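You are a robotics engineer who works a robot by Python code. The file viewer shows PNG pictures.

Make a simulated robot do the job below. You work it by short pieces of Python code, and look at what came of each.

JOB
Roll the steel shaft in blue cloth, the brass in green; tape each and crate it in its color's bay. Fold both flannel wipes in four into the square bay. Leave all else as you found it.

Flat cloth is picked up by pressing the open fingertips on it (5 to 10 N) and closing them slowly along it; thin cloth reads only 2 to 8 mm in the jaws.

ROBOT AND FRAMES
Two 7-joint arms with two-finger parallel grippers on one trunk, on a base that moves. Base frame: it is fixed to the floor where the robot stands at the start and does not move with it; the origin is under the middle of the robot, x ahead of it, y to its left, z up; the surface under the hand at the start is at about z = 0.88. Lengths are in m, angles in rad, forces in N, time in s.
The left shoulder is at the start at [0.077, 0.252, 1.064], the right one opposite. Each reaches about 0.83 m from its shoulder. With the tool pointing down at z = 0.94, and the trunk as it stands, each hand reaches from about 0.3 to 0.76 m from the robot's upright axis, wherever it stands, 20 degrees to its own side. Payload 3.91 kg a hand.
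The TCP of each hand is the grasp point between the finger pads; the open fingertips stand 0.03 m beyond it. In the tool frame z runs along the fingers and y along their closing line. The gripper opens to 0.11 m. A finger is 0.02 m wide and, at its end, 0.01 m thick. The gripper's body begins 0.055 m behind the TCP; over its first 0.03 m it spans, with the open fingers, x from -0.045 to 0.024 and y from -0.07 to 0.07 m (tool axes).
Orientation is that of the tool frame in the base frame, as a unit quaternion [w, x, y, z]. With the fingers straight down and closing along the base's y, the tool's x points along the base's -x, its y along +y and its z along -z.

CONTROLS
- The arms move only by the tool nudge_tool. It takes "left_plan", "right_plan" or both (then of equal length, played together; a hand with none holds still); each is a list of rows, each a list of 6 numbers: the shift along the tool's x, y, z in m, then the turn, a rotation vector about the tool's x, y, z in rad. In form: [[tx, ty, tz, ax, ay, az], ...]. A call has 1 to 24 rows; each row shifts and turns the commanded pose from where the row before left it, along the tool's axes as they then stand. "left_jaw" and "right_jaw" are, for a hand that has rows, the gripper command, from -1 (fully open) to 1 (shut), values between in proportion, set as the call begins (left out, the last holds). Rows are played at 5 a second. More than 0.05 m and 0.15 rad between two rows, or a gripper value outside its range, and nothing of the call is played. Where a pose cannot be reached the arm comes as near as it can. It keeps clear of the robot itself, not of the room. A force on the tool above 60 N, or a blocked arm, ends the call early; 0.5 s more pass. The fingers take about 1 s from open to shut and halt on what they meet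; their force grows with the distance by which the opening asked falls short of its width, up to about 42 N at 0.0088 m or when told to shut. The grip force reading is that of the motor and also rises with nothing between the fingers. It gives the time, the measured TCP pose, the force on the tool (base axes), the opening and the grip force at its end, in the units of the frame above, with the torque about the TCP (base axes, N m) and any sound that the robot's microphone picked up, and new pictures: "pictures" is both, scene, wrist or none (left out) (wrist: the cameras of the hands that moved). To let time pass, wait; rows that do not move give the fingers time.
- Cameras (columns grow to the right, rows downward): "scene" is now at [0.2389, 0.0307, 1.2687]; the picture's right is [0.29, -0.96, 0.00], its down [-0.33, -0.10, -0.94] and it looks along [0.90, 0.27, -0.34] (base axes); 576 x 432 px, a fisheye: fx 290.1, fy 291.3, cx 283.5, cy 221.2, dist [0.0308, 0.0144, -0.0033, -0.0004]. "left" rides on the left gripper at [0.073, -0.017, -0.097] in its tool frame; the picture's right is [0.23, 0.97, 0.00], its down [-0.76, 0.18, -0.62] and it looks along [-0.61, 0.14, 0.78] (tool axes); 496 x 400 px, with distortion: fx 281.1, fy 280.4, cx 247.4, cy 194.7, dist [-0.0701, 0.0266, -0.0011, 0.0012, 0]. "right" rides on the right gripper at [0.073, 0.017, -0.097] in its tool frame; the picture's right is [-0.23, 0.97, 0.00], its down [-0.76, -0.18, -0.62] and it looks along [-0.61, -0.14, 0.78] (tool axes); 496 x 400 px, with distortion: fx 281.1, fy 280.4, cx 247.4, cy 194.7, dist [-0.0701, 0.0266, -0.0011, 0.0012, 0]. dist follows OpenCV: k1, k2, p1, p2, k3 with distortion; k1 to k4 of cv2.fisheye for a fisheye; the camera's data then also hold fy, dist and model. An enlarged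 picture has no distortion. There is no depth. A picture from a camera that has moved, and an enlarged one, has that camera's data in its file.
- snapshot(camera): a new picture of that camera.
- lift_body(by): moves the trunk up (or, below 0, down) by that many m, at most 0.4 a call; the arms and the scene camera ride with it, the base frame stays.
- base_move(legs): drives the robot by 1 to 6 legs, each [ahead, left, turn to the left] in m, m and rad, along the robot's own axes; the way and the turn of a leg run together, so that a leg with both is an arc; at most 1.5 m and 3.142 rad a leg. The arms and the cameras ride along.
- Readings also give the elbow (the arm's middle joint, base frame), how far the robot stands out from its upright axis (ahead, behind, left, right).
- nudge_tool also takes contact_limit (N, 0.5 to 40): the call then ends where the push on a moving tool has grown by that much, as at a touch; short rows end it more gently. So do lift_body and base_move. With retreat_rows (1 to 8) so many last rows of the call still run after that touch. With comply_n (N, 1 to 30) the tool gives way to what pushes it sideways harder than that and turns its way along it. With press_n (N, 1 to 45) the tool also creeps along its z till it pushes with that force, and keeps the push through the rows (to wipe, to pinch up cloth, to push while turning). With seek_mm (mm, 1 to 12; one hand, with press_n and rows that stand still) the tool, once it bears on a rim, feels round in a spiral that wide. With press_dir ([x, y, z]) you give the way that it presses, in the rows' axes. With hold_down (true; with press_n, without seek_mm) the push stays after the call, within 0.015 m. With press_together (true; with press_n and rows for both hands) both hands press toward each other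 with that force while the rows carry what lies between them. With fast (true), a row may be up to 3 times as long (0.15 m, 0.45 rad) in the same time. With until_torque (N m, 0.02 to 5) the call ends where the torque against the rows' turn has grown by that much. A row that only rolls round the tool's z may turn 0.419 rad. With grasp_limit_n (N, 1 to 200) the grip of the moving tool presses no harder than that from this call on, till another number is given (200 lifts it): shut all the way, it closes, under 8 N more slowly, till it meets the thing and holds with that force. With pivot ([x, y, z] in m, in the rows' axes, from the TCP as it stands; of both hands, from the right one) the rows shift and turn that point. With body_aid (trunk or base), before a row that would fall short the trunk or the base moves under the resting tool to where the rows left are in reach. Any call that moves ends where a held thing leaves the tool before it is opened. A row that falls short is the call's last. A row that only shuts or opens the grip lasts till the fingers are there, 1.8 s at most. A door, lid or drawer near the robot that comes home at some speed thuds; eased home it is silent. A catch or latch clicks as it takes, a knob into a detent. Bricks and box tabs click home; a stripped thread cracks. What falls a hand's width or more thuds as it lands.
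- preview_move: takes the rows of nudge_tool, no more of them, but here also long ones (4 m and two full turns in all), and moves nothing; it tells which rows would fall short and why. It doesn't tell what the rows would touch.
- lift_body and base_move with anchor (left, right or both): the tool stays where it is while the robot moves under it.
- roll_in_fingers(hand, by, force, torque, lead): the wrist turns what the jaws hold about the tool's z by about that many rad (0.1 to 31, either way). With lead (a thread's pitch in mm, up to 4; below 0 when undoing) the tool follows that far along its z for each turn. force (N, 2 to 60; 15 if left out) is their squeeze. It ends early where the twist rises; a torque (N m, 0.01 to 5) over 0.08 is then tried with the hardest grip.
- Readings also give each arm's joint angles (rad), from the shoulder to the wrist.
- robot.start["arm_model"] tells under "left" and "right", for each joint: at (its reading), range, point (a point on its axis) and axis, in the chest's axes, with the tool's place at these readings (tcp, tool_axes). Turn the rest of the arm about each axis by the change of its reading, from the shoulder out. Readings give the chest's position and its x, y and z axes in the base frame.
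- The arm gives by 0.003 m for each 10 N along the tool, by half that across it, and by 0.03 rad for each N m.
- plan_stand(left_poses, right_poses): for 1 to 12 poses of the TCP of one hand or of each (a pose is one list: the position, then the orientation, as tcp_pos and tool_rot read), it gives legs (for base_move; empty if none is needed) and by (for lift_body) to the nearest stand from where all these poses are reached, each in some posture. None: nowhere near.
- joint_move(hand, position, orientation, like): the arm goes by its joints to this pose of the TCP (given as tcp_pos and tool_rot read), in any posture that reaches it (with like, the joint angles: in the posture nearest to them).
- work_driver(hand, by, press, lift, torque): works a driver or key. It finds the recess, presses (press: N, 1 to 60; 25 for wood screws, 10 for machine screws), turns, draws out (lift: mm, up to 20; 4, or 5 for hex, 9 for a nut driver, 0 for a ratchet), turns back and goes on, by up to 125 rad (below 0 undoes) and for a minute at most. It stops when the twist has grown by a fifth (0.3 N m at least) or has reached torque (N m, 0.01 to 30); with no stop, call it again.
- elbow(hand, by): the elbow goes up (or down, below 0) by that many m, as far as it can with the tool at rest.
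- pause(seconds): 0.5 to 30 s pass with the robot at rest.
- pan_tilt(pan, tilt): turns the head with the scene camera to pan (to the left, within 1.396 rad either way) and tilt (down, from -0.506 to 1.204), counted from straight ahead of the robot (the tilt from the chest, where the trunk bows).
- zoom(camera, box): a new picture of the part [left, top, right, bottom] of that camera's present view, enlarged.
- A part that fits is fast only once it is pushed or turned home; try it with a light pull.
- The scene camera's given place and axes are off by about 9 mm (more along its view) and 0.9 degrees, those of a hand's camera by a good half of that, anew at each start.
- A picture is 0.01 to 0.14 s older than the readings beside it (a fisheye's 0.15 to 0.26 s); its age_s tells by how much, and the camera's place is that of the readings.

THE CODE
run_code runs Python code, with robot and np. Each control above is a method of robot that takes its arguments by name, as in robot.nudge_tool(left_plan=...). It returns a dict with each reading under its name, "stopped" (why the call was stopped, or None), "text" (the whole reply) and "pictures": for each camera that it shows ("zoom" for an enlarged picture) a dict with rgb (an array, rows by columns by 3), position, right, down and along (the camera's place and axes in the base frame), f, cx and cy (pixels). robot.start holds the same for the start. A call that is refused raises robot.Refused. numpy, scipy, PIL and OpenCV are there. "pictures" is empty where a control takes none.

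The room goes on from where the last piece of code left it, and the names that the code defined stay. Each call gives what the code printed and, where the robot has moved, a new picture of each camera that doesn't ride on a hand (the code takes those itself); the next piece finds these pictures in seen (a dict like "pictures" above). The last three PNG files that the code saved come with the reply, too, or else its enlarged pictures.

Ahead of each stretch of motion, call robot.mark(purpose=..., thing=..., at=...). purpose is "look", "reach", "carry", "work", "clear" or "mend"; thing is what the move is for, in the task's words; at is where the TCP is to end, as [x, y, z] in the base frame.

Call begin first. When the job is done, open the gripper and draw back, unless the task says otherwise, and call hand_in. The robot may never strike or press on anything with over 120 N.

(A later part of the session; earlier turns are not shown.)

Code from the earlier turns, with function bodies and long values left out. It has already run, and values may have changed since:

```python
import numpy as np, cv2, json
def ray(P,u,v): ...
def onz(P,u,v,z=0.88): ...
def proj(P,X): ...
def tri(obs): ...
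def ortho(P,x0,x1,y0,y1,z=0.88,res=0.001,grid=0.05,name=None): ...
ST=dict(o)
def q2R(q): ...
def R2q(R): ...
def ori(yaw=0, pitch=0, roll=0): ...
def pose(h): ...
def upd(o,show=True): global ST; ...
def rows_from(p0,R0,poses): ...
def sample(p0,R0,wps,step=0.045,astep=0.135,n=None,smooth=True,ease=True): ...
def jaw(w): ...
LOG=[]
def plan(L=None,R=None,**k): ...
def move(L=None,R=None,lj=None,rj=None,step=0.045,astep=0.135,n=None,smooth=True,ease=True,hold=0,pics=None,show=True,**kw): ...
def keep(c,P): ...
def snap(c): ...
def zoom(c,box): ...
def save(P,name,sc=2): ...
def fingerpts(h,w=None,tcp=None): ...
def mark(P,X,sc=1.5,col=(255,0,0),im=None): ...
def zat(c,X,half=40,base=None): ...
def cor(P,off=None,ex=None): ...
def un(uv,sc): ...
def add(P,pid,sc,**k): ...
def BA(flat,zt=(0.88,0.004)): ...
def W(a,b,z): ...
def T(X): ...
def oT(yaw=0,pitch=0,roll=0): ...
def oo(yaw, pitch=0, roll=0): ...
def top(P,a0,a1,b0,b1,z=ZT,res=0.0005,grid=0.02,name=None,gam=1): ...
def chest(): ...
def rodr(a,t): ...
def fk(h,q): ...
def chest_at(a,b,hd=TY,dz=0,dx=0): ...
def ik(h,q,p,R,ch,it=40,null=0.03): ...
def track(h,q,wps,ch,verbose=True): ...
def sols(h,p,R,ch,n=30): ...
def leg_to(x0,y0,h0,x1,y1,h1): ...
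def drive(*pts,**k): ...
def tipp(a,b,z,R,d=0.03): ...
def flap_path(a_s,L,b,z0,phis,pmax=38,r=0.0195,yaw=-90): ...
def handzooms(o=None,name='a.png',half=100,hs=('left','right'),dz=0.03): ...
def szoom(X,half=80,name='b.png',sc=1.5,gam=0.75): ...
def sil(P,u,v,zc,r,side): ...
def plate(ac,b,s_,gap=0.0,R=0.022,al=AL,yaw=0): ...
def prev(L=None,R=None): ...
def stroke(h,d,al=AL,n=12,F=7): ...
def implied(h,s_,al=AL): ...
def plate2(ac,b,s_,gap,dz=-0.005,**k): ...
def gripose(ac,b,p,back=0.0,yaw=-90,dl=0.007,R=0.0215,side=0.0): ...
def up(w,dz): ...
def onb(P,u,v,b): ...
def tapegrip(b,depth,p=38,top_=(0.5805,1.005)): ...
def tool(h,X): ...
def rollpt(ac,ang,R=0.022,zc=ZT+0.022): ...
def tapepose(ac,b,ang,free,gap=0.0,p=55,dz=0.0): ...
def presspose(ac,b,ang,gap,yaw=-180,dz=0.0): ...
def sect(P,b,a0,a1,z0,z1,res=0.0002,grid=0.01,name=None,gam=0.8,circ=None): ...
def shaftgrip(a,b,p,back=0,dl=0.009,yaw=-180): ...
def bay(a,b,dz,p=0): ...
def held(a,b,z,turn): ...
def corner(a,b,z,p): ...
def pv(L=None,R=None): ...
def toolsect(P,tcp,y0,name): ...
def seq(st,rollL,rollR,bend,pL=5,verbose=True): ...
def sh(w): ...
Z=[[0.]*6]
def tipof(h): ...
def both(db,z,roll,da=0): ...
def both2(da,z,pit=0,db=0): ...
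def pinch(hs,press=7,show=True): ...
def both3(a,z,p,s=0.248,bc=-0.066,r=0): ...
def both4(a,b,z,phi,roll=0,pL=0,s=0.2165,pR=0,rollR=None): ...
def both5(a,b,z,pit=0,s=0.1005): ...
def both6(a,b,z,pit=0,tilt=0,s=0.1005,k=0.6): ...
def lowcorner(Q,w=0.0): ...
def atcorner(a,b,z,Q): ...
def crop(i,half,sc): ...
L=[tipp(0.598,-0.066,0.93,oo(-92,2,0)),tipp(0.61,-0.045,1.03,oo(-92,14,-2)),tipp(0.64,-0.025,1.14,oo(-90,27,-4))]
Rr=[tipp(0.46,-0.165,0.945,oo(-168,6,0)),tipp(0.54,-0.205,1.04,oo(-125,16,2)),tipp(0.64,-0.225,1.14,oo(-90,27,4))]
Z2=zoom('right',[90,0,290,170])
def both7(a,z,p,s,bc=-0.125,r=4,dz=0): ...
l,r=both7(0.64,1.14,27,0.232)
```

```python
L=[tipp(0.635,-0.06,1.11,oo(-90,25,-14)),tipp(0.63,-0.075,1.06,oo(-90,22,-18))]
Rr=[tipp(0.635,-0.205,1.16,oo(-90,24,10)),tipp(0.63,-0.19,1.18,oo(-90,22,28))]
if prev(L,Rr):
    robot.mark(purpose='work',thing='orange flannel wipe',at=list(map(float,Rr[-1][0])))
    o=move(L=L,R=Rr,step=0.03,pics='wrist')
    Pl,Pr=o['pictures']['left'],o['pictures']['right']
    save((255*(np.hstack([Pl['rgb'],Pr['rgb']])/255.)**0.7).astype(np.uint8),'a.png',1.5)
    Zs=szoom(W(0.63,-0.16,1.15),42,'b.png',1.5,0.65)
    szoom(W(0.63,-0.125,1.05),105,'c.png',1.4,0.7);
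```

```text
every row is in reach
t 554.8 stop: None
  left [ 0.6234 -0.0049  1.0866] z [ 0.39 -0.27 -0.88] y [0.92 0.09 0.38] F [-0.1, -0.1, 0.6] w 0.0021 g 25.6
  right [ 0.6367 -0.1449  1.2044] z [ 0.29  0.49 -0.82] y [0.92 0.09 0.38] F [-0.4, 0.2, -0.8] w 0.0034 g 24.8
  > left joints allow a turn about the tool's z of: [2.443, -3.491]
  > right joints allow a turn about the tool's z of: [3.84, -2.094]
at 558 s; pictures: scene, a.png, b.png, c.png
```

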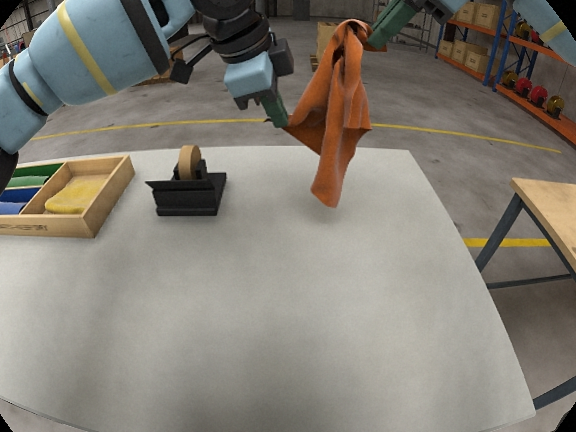

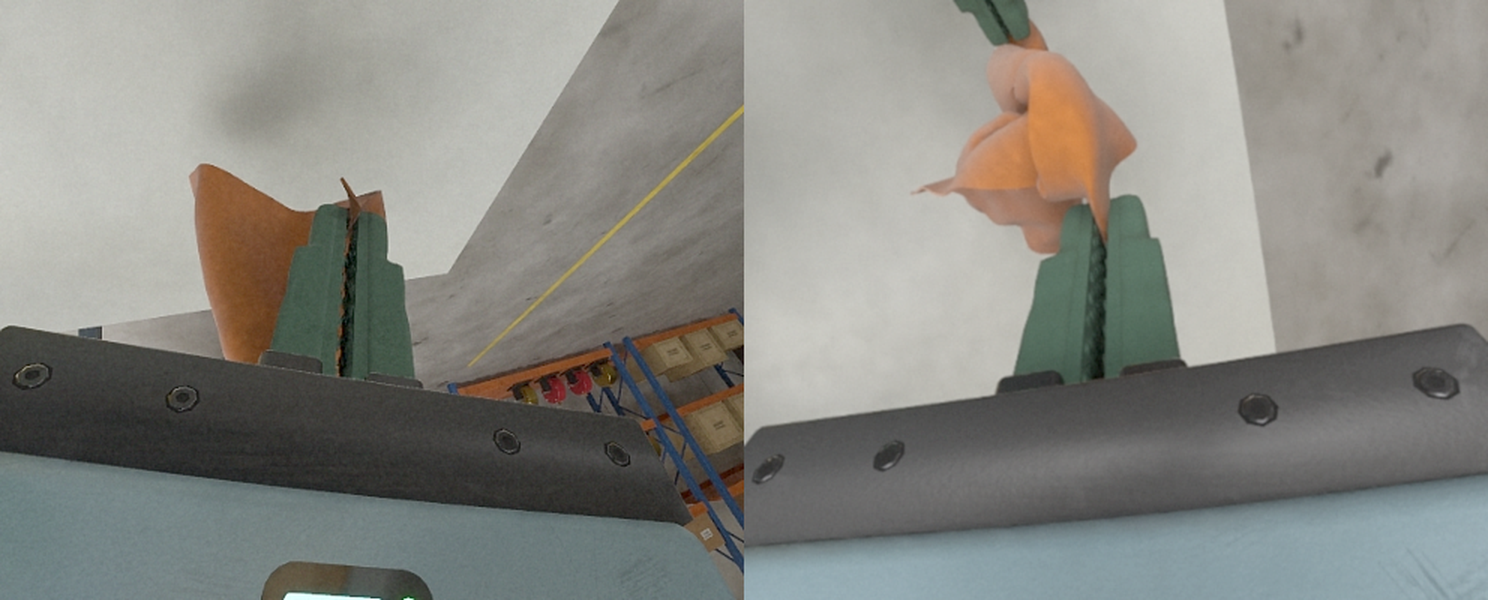

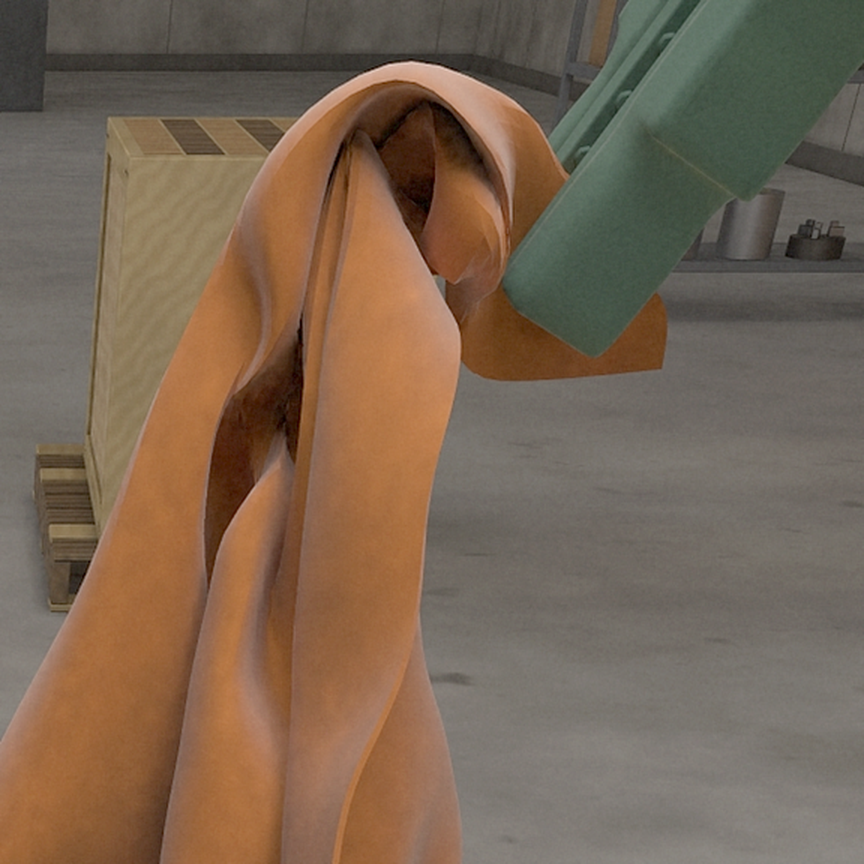

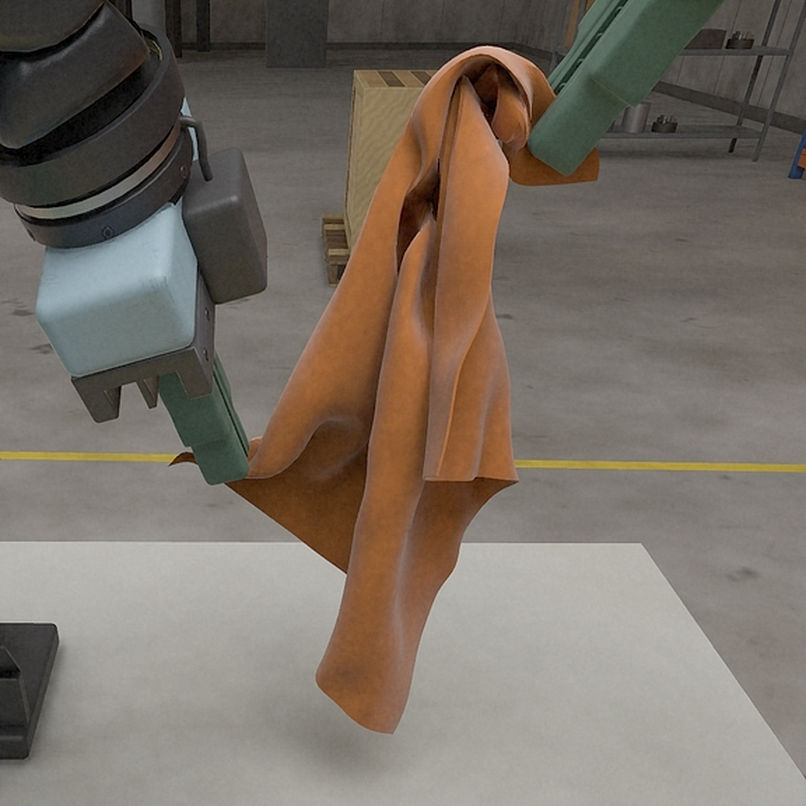

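```python
Sc=LOG[-1]
C0,res=tri([(cor(Sc),*un((424,480),1.4)),(cor(Pr),*un((912-744,191),1.5))]);print(T(C0),res)
L=[tipp(0.60,-0.04,1.075,oo(-75,28,-16)),tipp(0.54,-0.055,1.075,oo(-35,45,-10)),tipp(0.52,-0.11,1.065,oo(0,58,-4))]
c=T(C0)
ok=prev(L+[tipp(c[0]+0.02,c[1],c[2]+0.008,oo(0,60,0))],None)
track('left',ST['left_joint angles'],L+[tipp(c[0]+0.02,c[1],c[2]+0.008,oo(0,60,0))],chest())
```

```text
[ 0.5593 -0.1543  1.0792] [0.0026, 0.0026]
every row is in reach
left  [ 2.42  0.39 -1.37  1.57  1.51 -1.43 -0.18] err 0.000 marg 0.55 elb [0.38 0.28 1.16]
left  [ 2.43  0.39 -1.38  1.97  1.17 -1.55  0.88] err 0.000 marg 0.46 elb [0.37 0.29 1.17]
left  [ 2.48  0.16 -1.5   2.    0.93 -1.71  1.74] err 0.000 marg 0.30 elb [0.39 0.21 1.18]
left  [ 2.51 -0.   -1.55  1.65  0.91 -1.63  1.62] err 0.000 marg 0.38 elb [0.38 0.15 1.19]
at 558 s; pictures: scene
```

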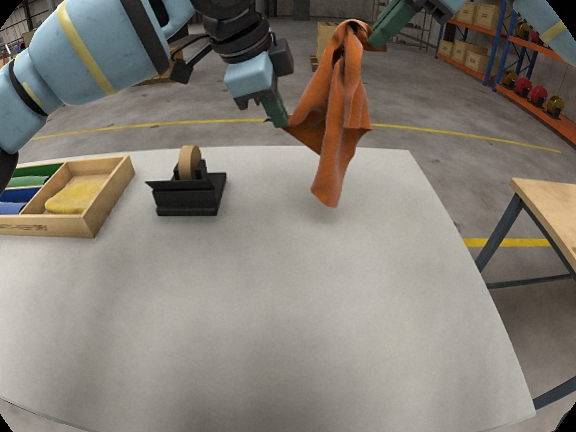

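```python
L=[tipp(0.615,-0.05,1.078,oo(-85,24,-18)),tipp(0.56,-0.04,1.09,oo(-50,40,-12)),tipp(0.52,-0.075,1.095,oo(-12,56,-6))]
if prev(L,None):
    robot.mark(purpose='reach',thing='orange flannel wipe',at=list(map(float,tipp(c[0]+0.02,c[1],c[2]+0.008,oo(0,60,0))[0])))
    o=upd(robot.nudge_tool(left_plan=Z*2,left_jaw=jaw(0.045),grasp_limit_n=200),False)
    o=move(L=L,step=0.04,pics='wrist')
    Pl=o['pictures']['left'];Pr=snap('right')
    save((255*(np.hstack([Pl['rgb'],Pr['rgb']])/255.)**0.7).astype(np.uint8),'a.png',1.5)
    Sc=szoom(W(0.60,-0.15,1.08),85,'c.png',1.5,0.7);
```

```text
every row is in reach
t 561.6 stop: None
  left [ 0.4995 -0.0243  1.1116] z [ 0.83 -0.03 -0.55] y [0.11 0.99 0.11] F [-0.2, 0.2, 0.1] w 0.0451 g 0.0
  right [ 0.637  -0.1443  1.205 ] z [ 0.29  0.49 -0.82] y [0.92 0.09 0.38] F [-0.2, -0.2, -0.4] w 0.0034 g 25.2
  > left joints allow a turn about the tool's z of: [4.538, -1.745]
at 562 s; pictures: scene, a.png, c.png
```

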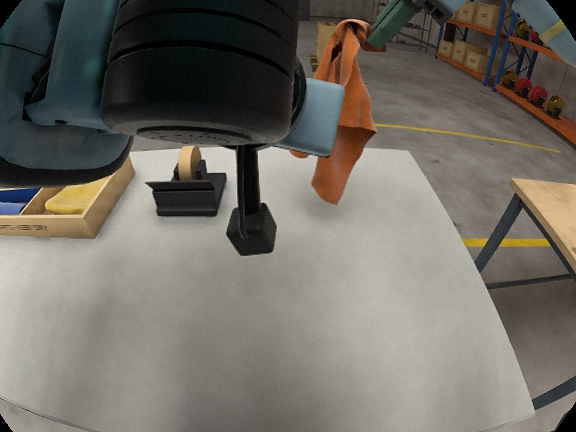

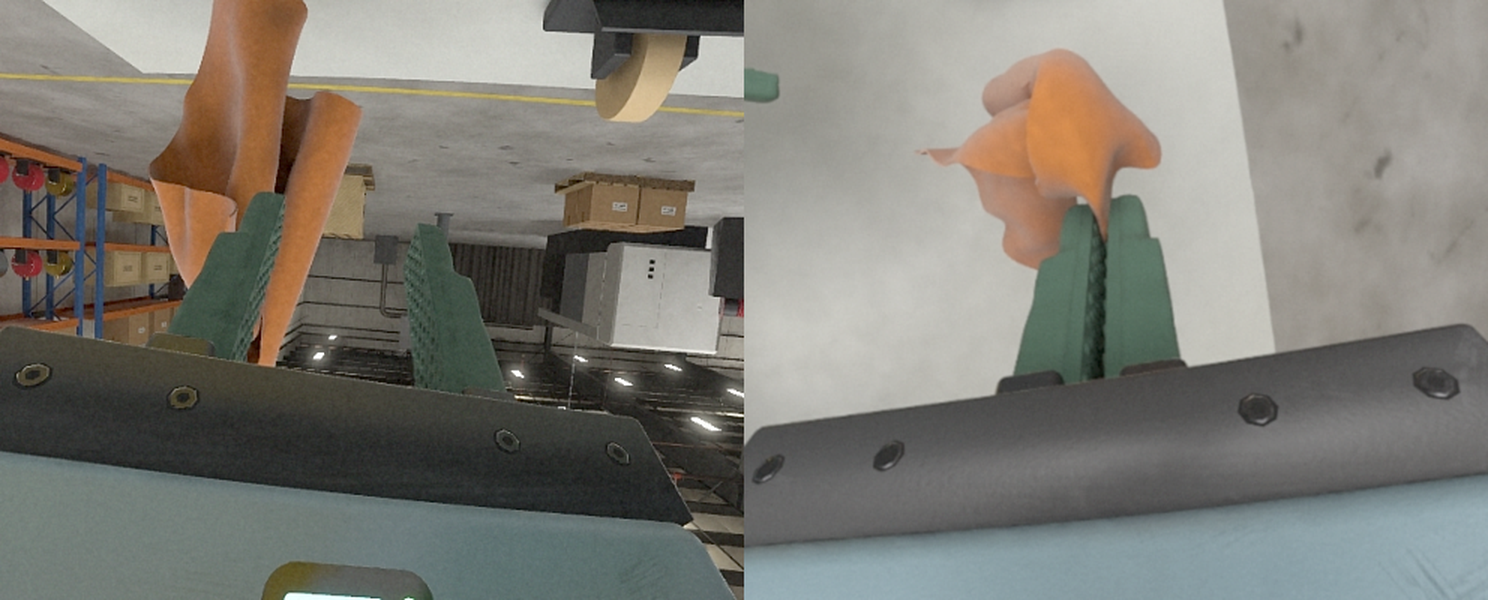

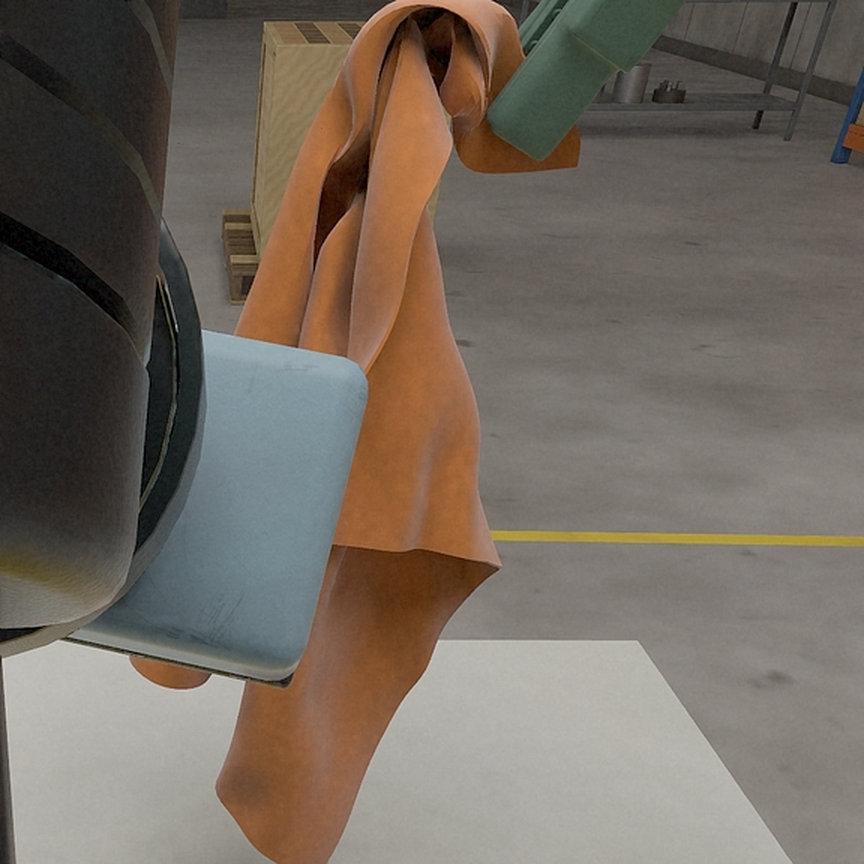

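```python
Z1=zoom('left',[90,95,190,175]);Z2=zoom('right',[95,60,195,140])
H=min(Z1['rgb'].shape[0],Z2['rgb'].shape[0]);print(Z1['rgb'].shape,Z2['rgb'].shape)
save((255*(np.hstack([Z1['rgb'][:H],Z2['rgb'][:H]])/255.)**0.8).astype(np.uint8),'a.png',1.5)
C0,res=tri([(cor(Pl),*un((228,212),1.5)),(cor(Pr),*un((915-744,152),1.5))]);print(T(C0),res)
```

```text
(394, 496, 3) (394, 496, 3)
[ 0.5661 -0.1395  1.0872] [0.0007, 0.0007]
at 562 s; pictures: a.png
```

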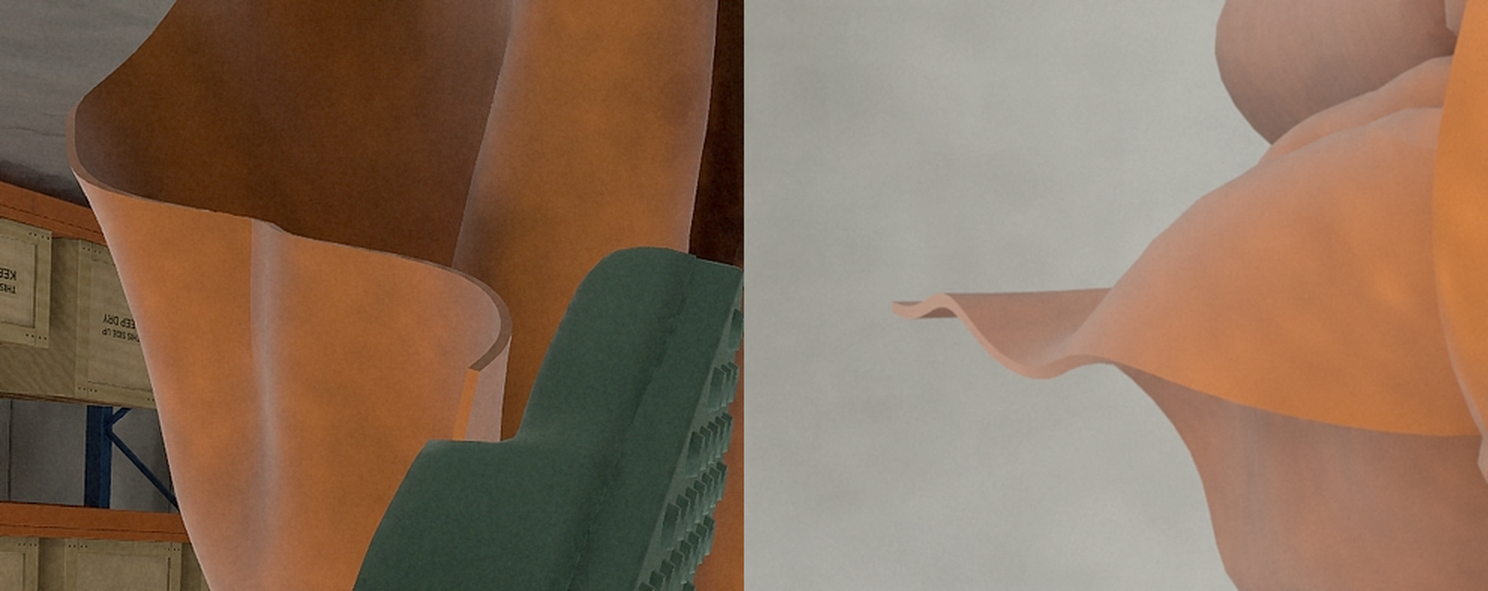

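```python
Qc=oo(0,60,0)
L=[tipp(0.535,-0.122,1.108,oo(-3,59,-1)),tipp(0.56,-0.139,1.108,Qc),tipp(0.590,-0.140,1.098,Qc)]
if prev(L,None):
    o=move(L=L,step=0.025,pics='wrist')
    Pl=o['pictures']['left'];Pr=snap('right')
    save((255*(np.hstack([Pl['rgb'],Pr['rgb']])/255.)**0.7).astype(np.uint8),'a.png',1.5)
    o=upd(robot.nudge_tool(left_plan=Z*2,left_jaw=1,grasp_limit_n=30,pictures='wrist'))
    Pl=keep('left',o['pictures']['left']);Pr=snap('right')
    save((255*(np.hstack([Pl['rgb'],Pr['rgb']])/255.)**0.7).astype(np.uint8),'b.png',1.5)
```

```text
every row is in reach
t 563.2 stop: None
  left [ 0.5757 -0.0851  1.1127] z [ 0.86  0.09 -0.5 ] y [-0.1   1.    0.01] F [-0.4, -0.1, 0.2] w 0.0451 g 0.0
  right [ 0.6369 -0.1445  1.2051] z [ 0.29  0.49 -0.82] y [0.92 0.09 0.38] F [-0.4, -0.5, -0.1] w 0.0034 g 25.3
  > left joints allow a turn about the tool's z of: [4.712, -2.094]
t 565.9 stop: None
  left [ 0.5747 -0.0848  1.1129] z [ 0.86  0.08 -0.5 ] y [-0.1  1.  -0. ] F [-0.1, -0.1, 0.1] w 0.0019 g 25.5
  right [ 0.637  -0.1445  1.205 ] z [ 0.29  0.49 -0.82] y [0.92 0.09 0.38] F [-0.5, -0.4, -0.1] w 0.0034 g 25.7
  > left joints allow a turn about the tool's z of: [4.712, -2.094]
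at 566 s; pictures: scene, a.png, b.png
```

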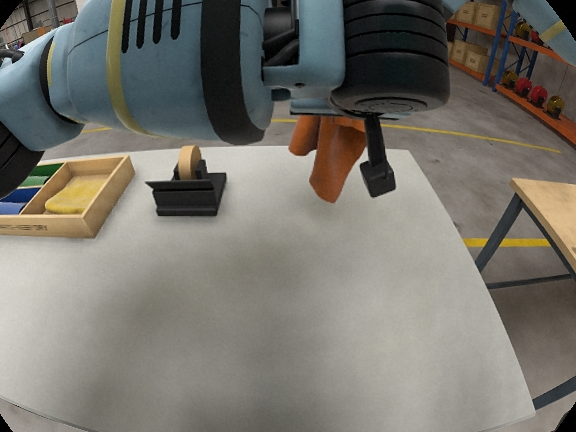

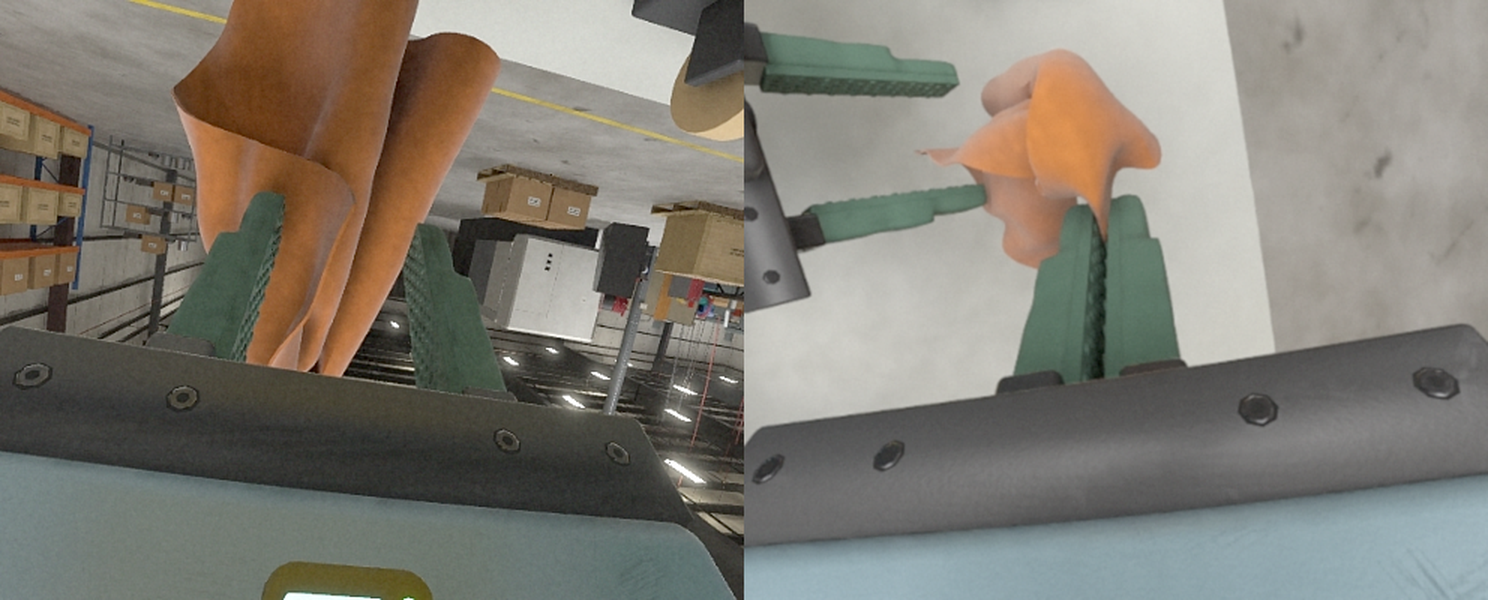

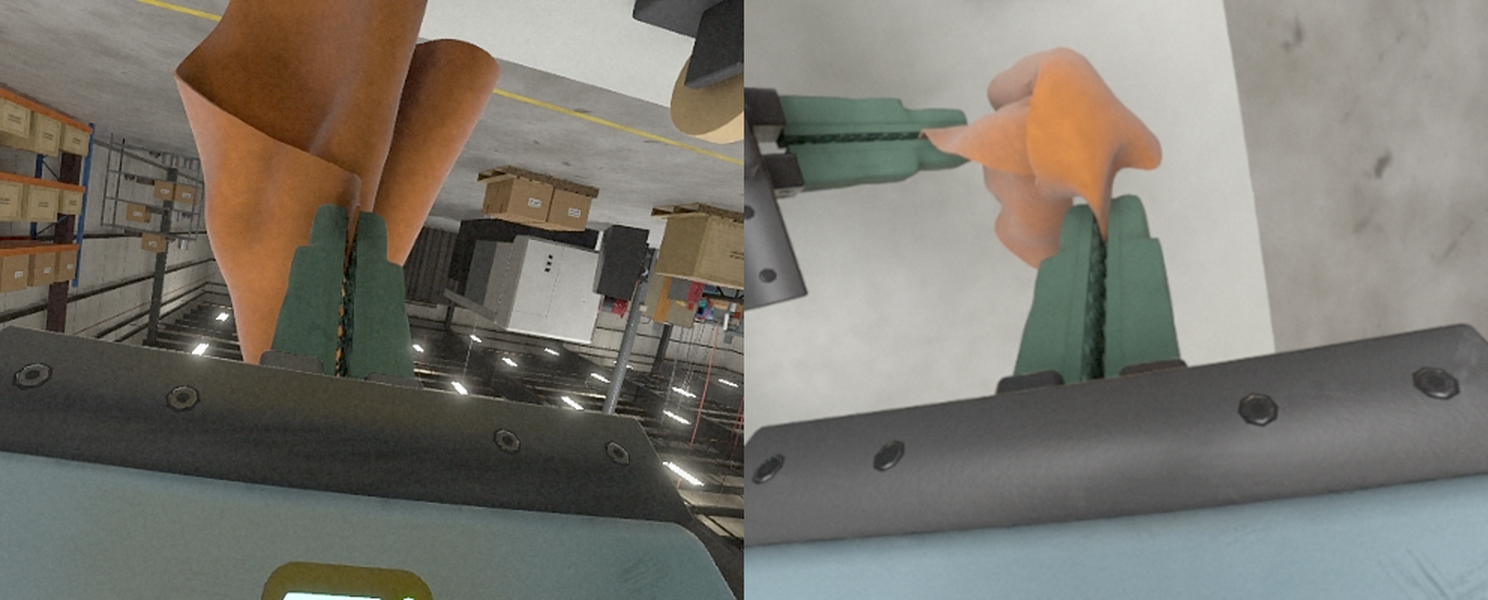

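```python
L=[tipp(0.60,-0.11,1.11,oo(-35,48,-12)),tipp(0.625,-0.07,1.14,oo(-90,30,-16))]
Rr=[tipp(0.63,-0.195,1.168,oo(-90,24,22)),tipp(0.635,-0.205,1.15,oo(-90,27,14))]
l2,r2=both7(0.635,1.145,27,0.24,-0.13,8)
if prev(L+[l2],Rr+[r2]):
    robot.mark(purpose='work',thing='orange flannel wipe',at=list(map(float,l2[0])))
    o=move(L=L,R=Rr,step=0.02,astep=0.12)
    o=move(L=[l2],R=[r2],n=14,ease=False,contact_limit=5,pics='wrist')
    print(tipof('left'),tipof('right'))
    Pl,Pr=o['pictures']['left'],o['pictures']['right']
    save((255*(np.hstack([Pl['rgb'],Pr['rgb']])/255.)**0.7).astype(np.uint8),'a.png',1.5)
    Zs=szoom(W(0.635,-0.17,1.13),42,'b.png',1.5,0.65)
    szoom(W(0.635,-0.13,1.04),105,'c.png',1.4,0.7);
```

```text
every row is in reach
t 569.5 stop: None
  left [ 0.614  -0.0036  1.164 ] z [ 0.51 -0.22 -0.83] y [0.86 0.08 0.5 ] F [0.3, -1.5, 0.0] w 0.0019 g 25.3
  right [ 0.6389 -0.1516  1.1759] z [ 0.41  0.29 -0.86] y [0.89 0.08 0.45] F [-1.0, 1.5, 0.2] w 0.0034 g 24.9
  > left joints allow a turn about the tool's z of: [2.443, -3.491]
  > right joints allow a turn about the tool's z of: [3.665, -2.269]
t 571.0 stop: stopped in row 3 (left hand): the force on the tool changed by as much as was asked; the commanded pose now lies on the row's line, as far along as the tool got
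  left [0.614  0.0007 1.1657] z [ 0.5  -0.21 -0.84] y [0.86 0.09 0.5 ] F [0.3, -2.8, -0.2] w 0.0019 g 25.2
  right [ 0.6384 -0.1541  1.1753] z [ 0.41  0.28 -0.87] y [0.89 0.09 0.45] F [-0.9, 2.8, 0.3] w 0.0034 g 24.9
  > left joints allow a turn about the tool's z of: [2.443, -3.491]
  > right joints allow a turn about the tool's z of: [3.665, -2.269]
  > stopped in row 3 (left hand): the force on the tool changed by as much as was asked; the commanded pose now lies on the row's line, as far along as the tool got
[ 0.6257 -0.0659  1.1406] [ 0.6338 -0.2075  1.1493]
at 573 s; pictures: scene, a.png, b.png, c.png
```

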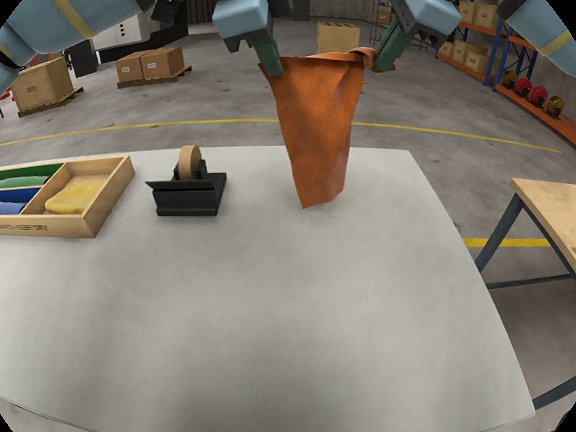

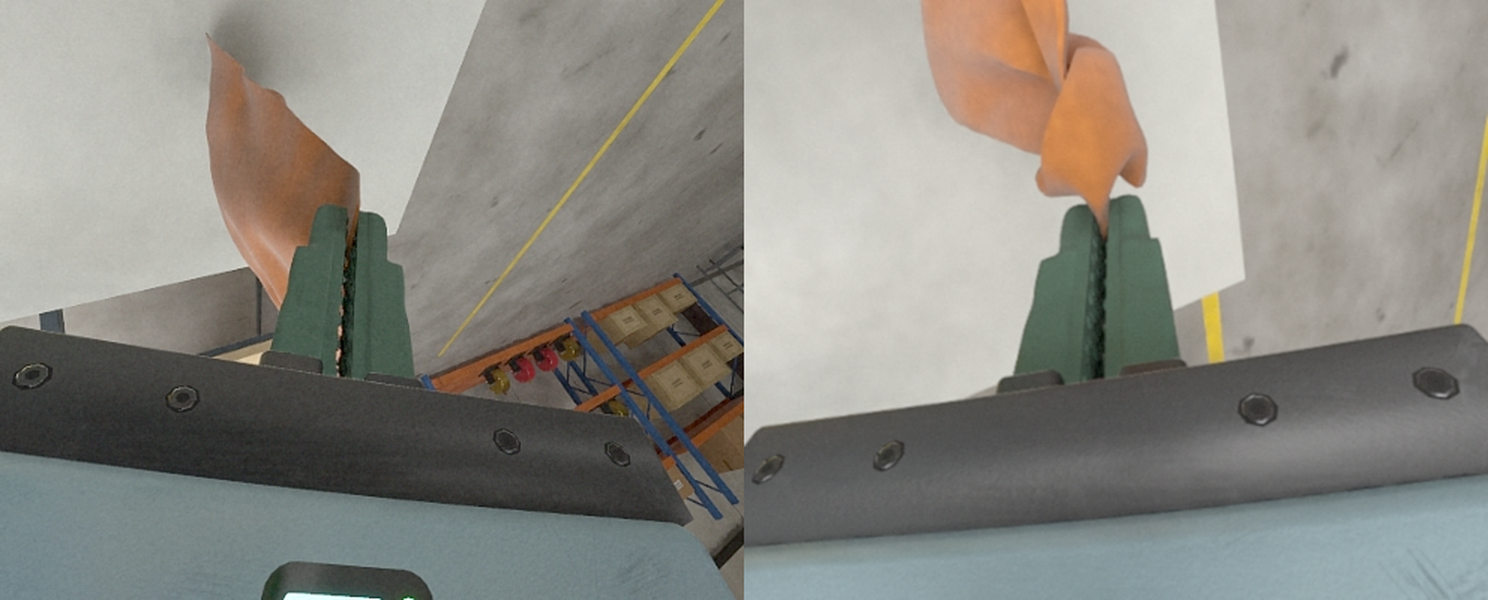

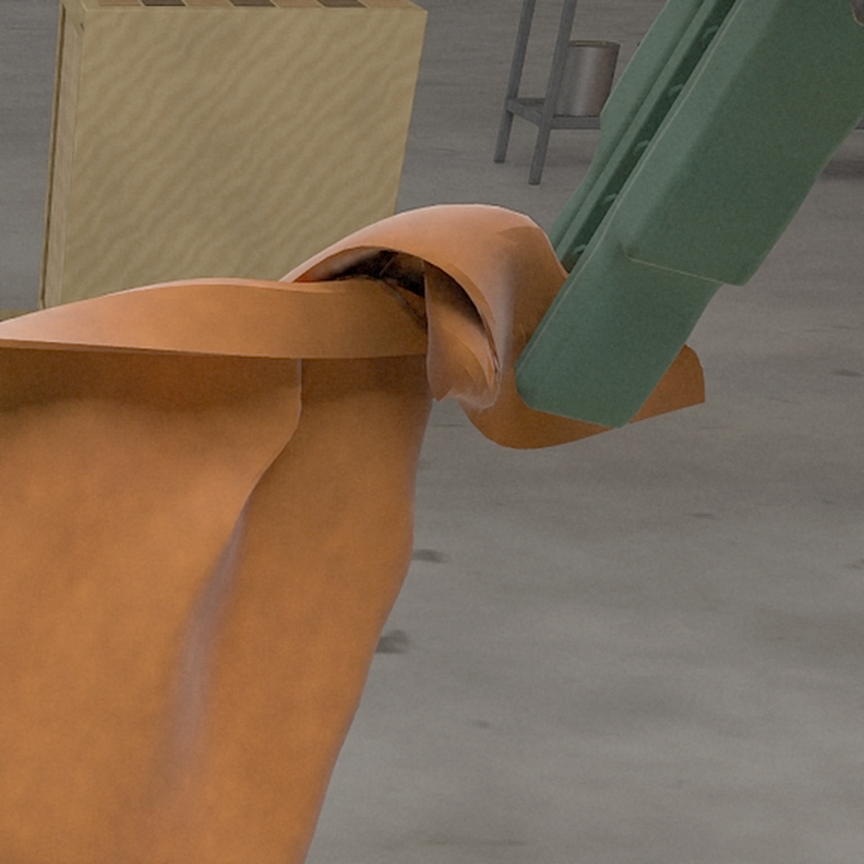

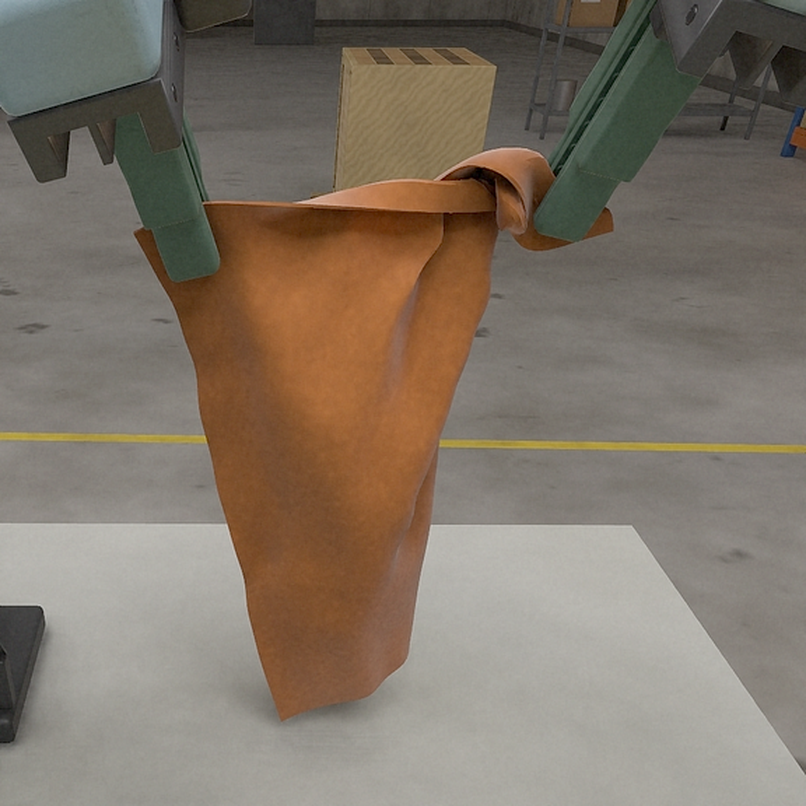

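```python
s=0.142
for k in range(10):
    s+=0.01
    l,r=tipp(0.628,-0.1367+s/2,1.142,oo(-90,29,-14)),tipp(0.634,-0.1367-s/2,1.148,oo(-90,27,13))
    o=move(L=[l],R=[r],n=2,show=False)
    f=(o['right_wrist_force'][1]-o['left_wrist_force'][1])/2
    print(round(s,3),round(np.linalg.norm(tipof('left')-tipof('right')),3),round(f,1),o['left_gripper_width'],o['right_gripper_width'],o['stopped'])
    if f>9.5 or o['stopped']: break
Zs=szoom(W(0.635,-0.18,1.13),42,'b.png',1.5,0.65)
szoom(W(0.635,-0.13,1.04),105,'c.png',1.4,0.7)
Pr=snap('right');Z2=zoom('right',[140,0,320,170]);save((255*(Z2['rgb']/255.)**0.9).astype(np.uint8),'a.png',1.8)
```

```text
0.152 0.147 8.8 0.0019 0.0034 None
0.162 0.156 14.9 0.0019 0.0032 None
at 576 s; pictures: scene, b.png, c.png, a.png
```

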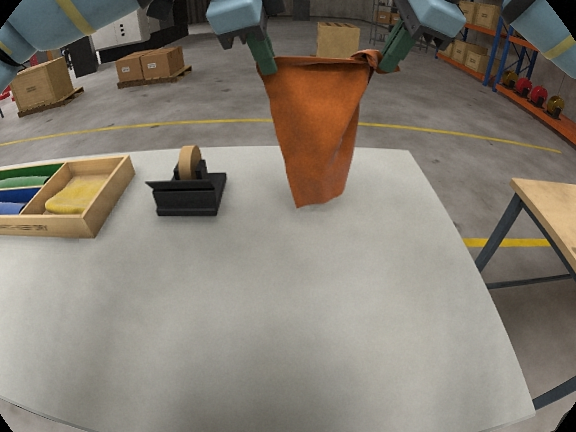

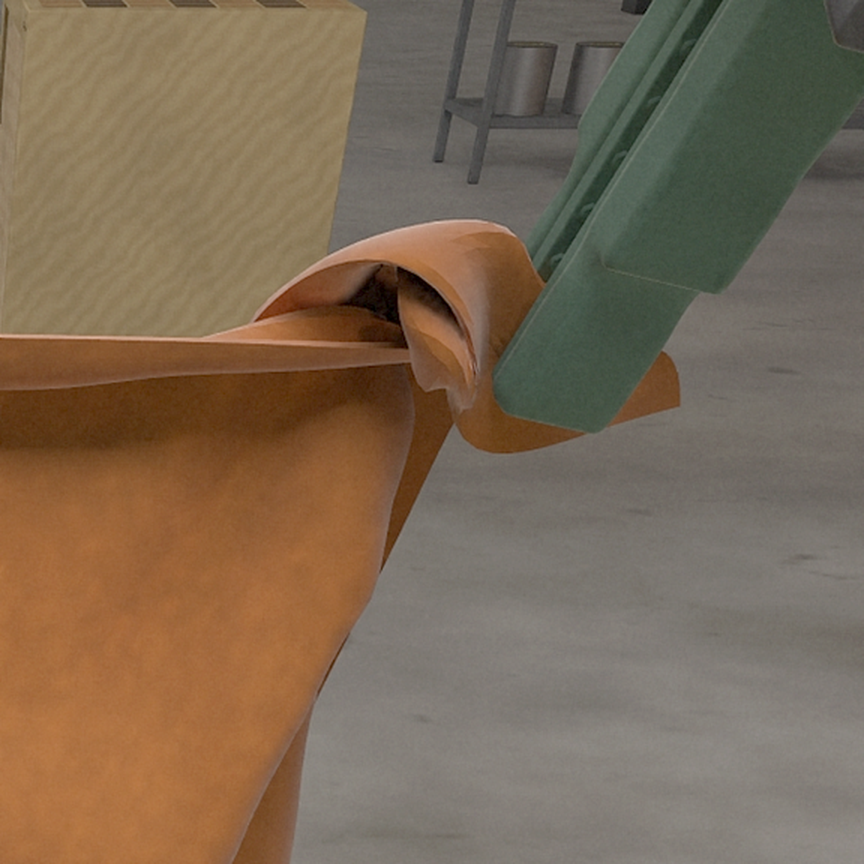

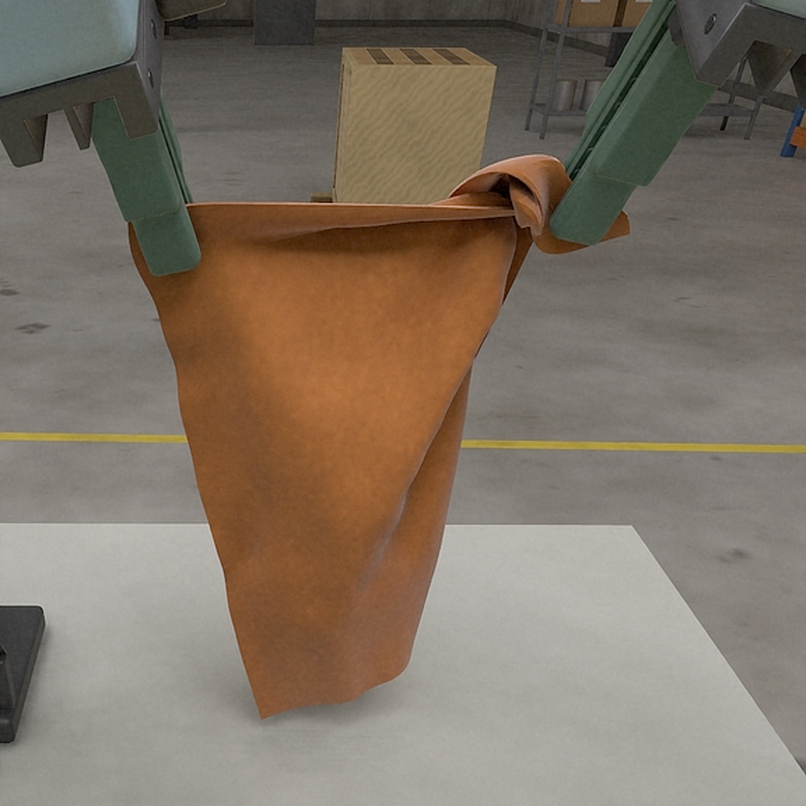

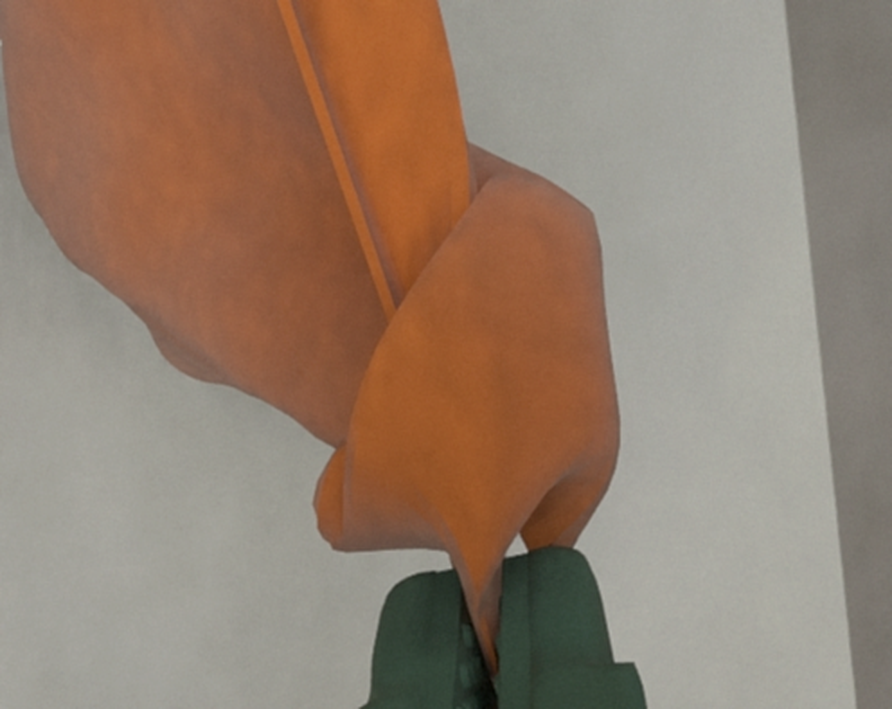

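```python
robot.mark(purpose='mend',thing='orange flannel wipe',at=list(map(float,tipp(0.634,-0.26,1.148,oo(-90,27,13))[0])))
o=upd(robot.nudge_tool(right_plan=Z*3,right_jaw=1,grasp_limit_n=4))
Zs=szoom(W(0.635,-0.18,1.13),42,'b.png',1.5,0.65)
```

```text
t 577.0 stop: None
  left [0.6159 0.0146 1.1677] z [ 0.49 -0.19 -0.85] y [0.87 0.08 0.48] F [-0.4, 0.2, -0.2] w 0.0019 g 25.4
  right [ 0.6399 -0.1672  1.1742] z [ 0.43  0.25 -0.87] y [0.88 0.08 0.46] F [-0.1, 0.0, -0.2] w 0.003 g 2.6
  > right joints allow a turn about the tool's z of: [3.665, -2.269]
at 578 s; pictures: scene, b.png
```

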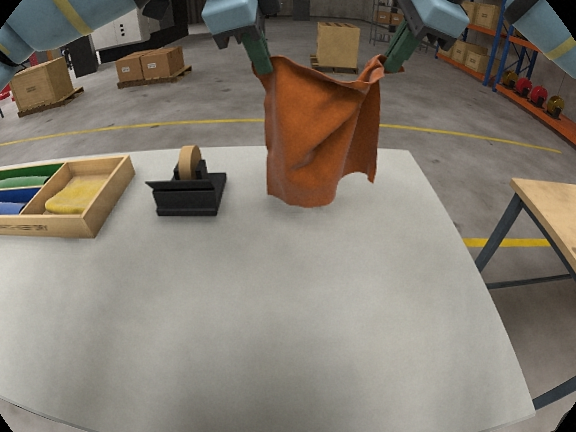

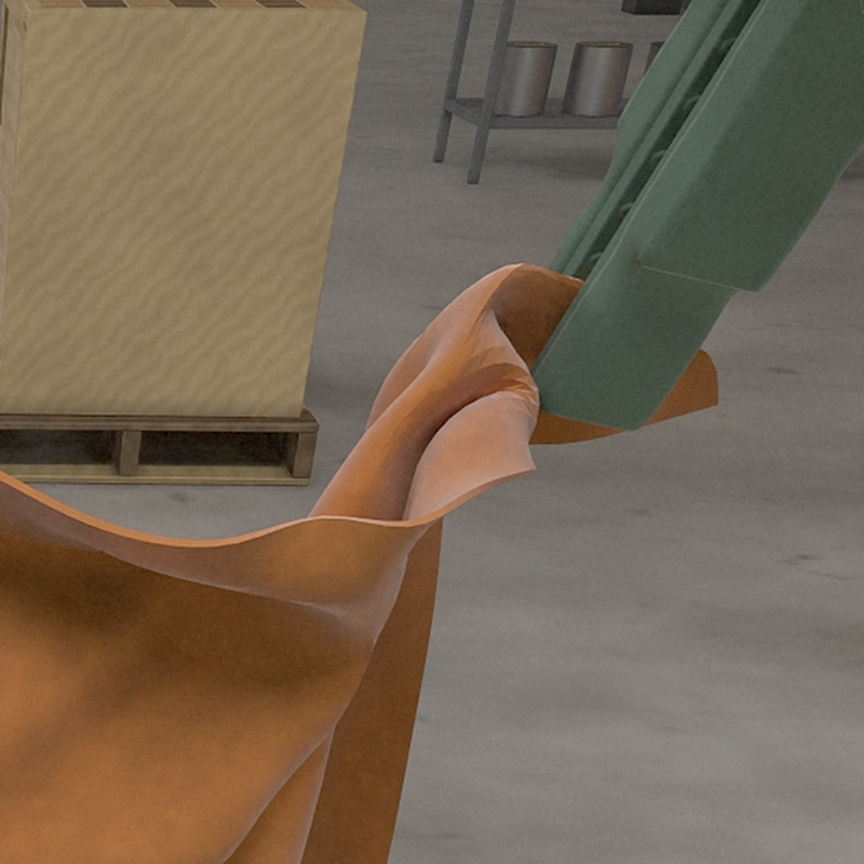

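```python
tl=tipof('left')
for s in (0.20,0.215,0.225,0.233,0.24):
    o=move(R=[tipp(0.630,tl[1]-s,1.143,oo(-90,27,8))],step=0.02,show=False)
    print(s,o['left_wrist_force'],o['right_gripper_width'],o['right_grasp_force'],o['stopped'])
    if o['left_wrist_force'][1]<-0.7 or o['stopped']: break
Zs=szoom(W(0.635,-0.25,1.13),42,'b.png',1.5,0.65)
szoom(W(0.635,-0.17,1.04),105,'c.png',1.4,0.7);
```

```text
0.2 [-0.5, 0.1, -0.1] 0.003 3.4 None
0.215 [-0.3, -0.2, 0.1] 0.003 3.7 None
0.225 [-0.5, -0.6, 0.2] 0.003 3.8 None
0.233 [-0.1, -1.6, -0.2] 0.003 3.9 None
at 589 s; pictures: scene, b.png, c.png
```

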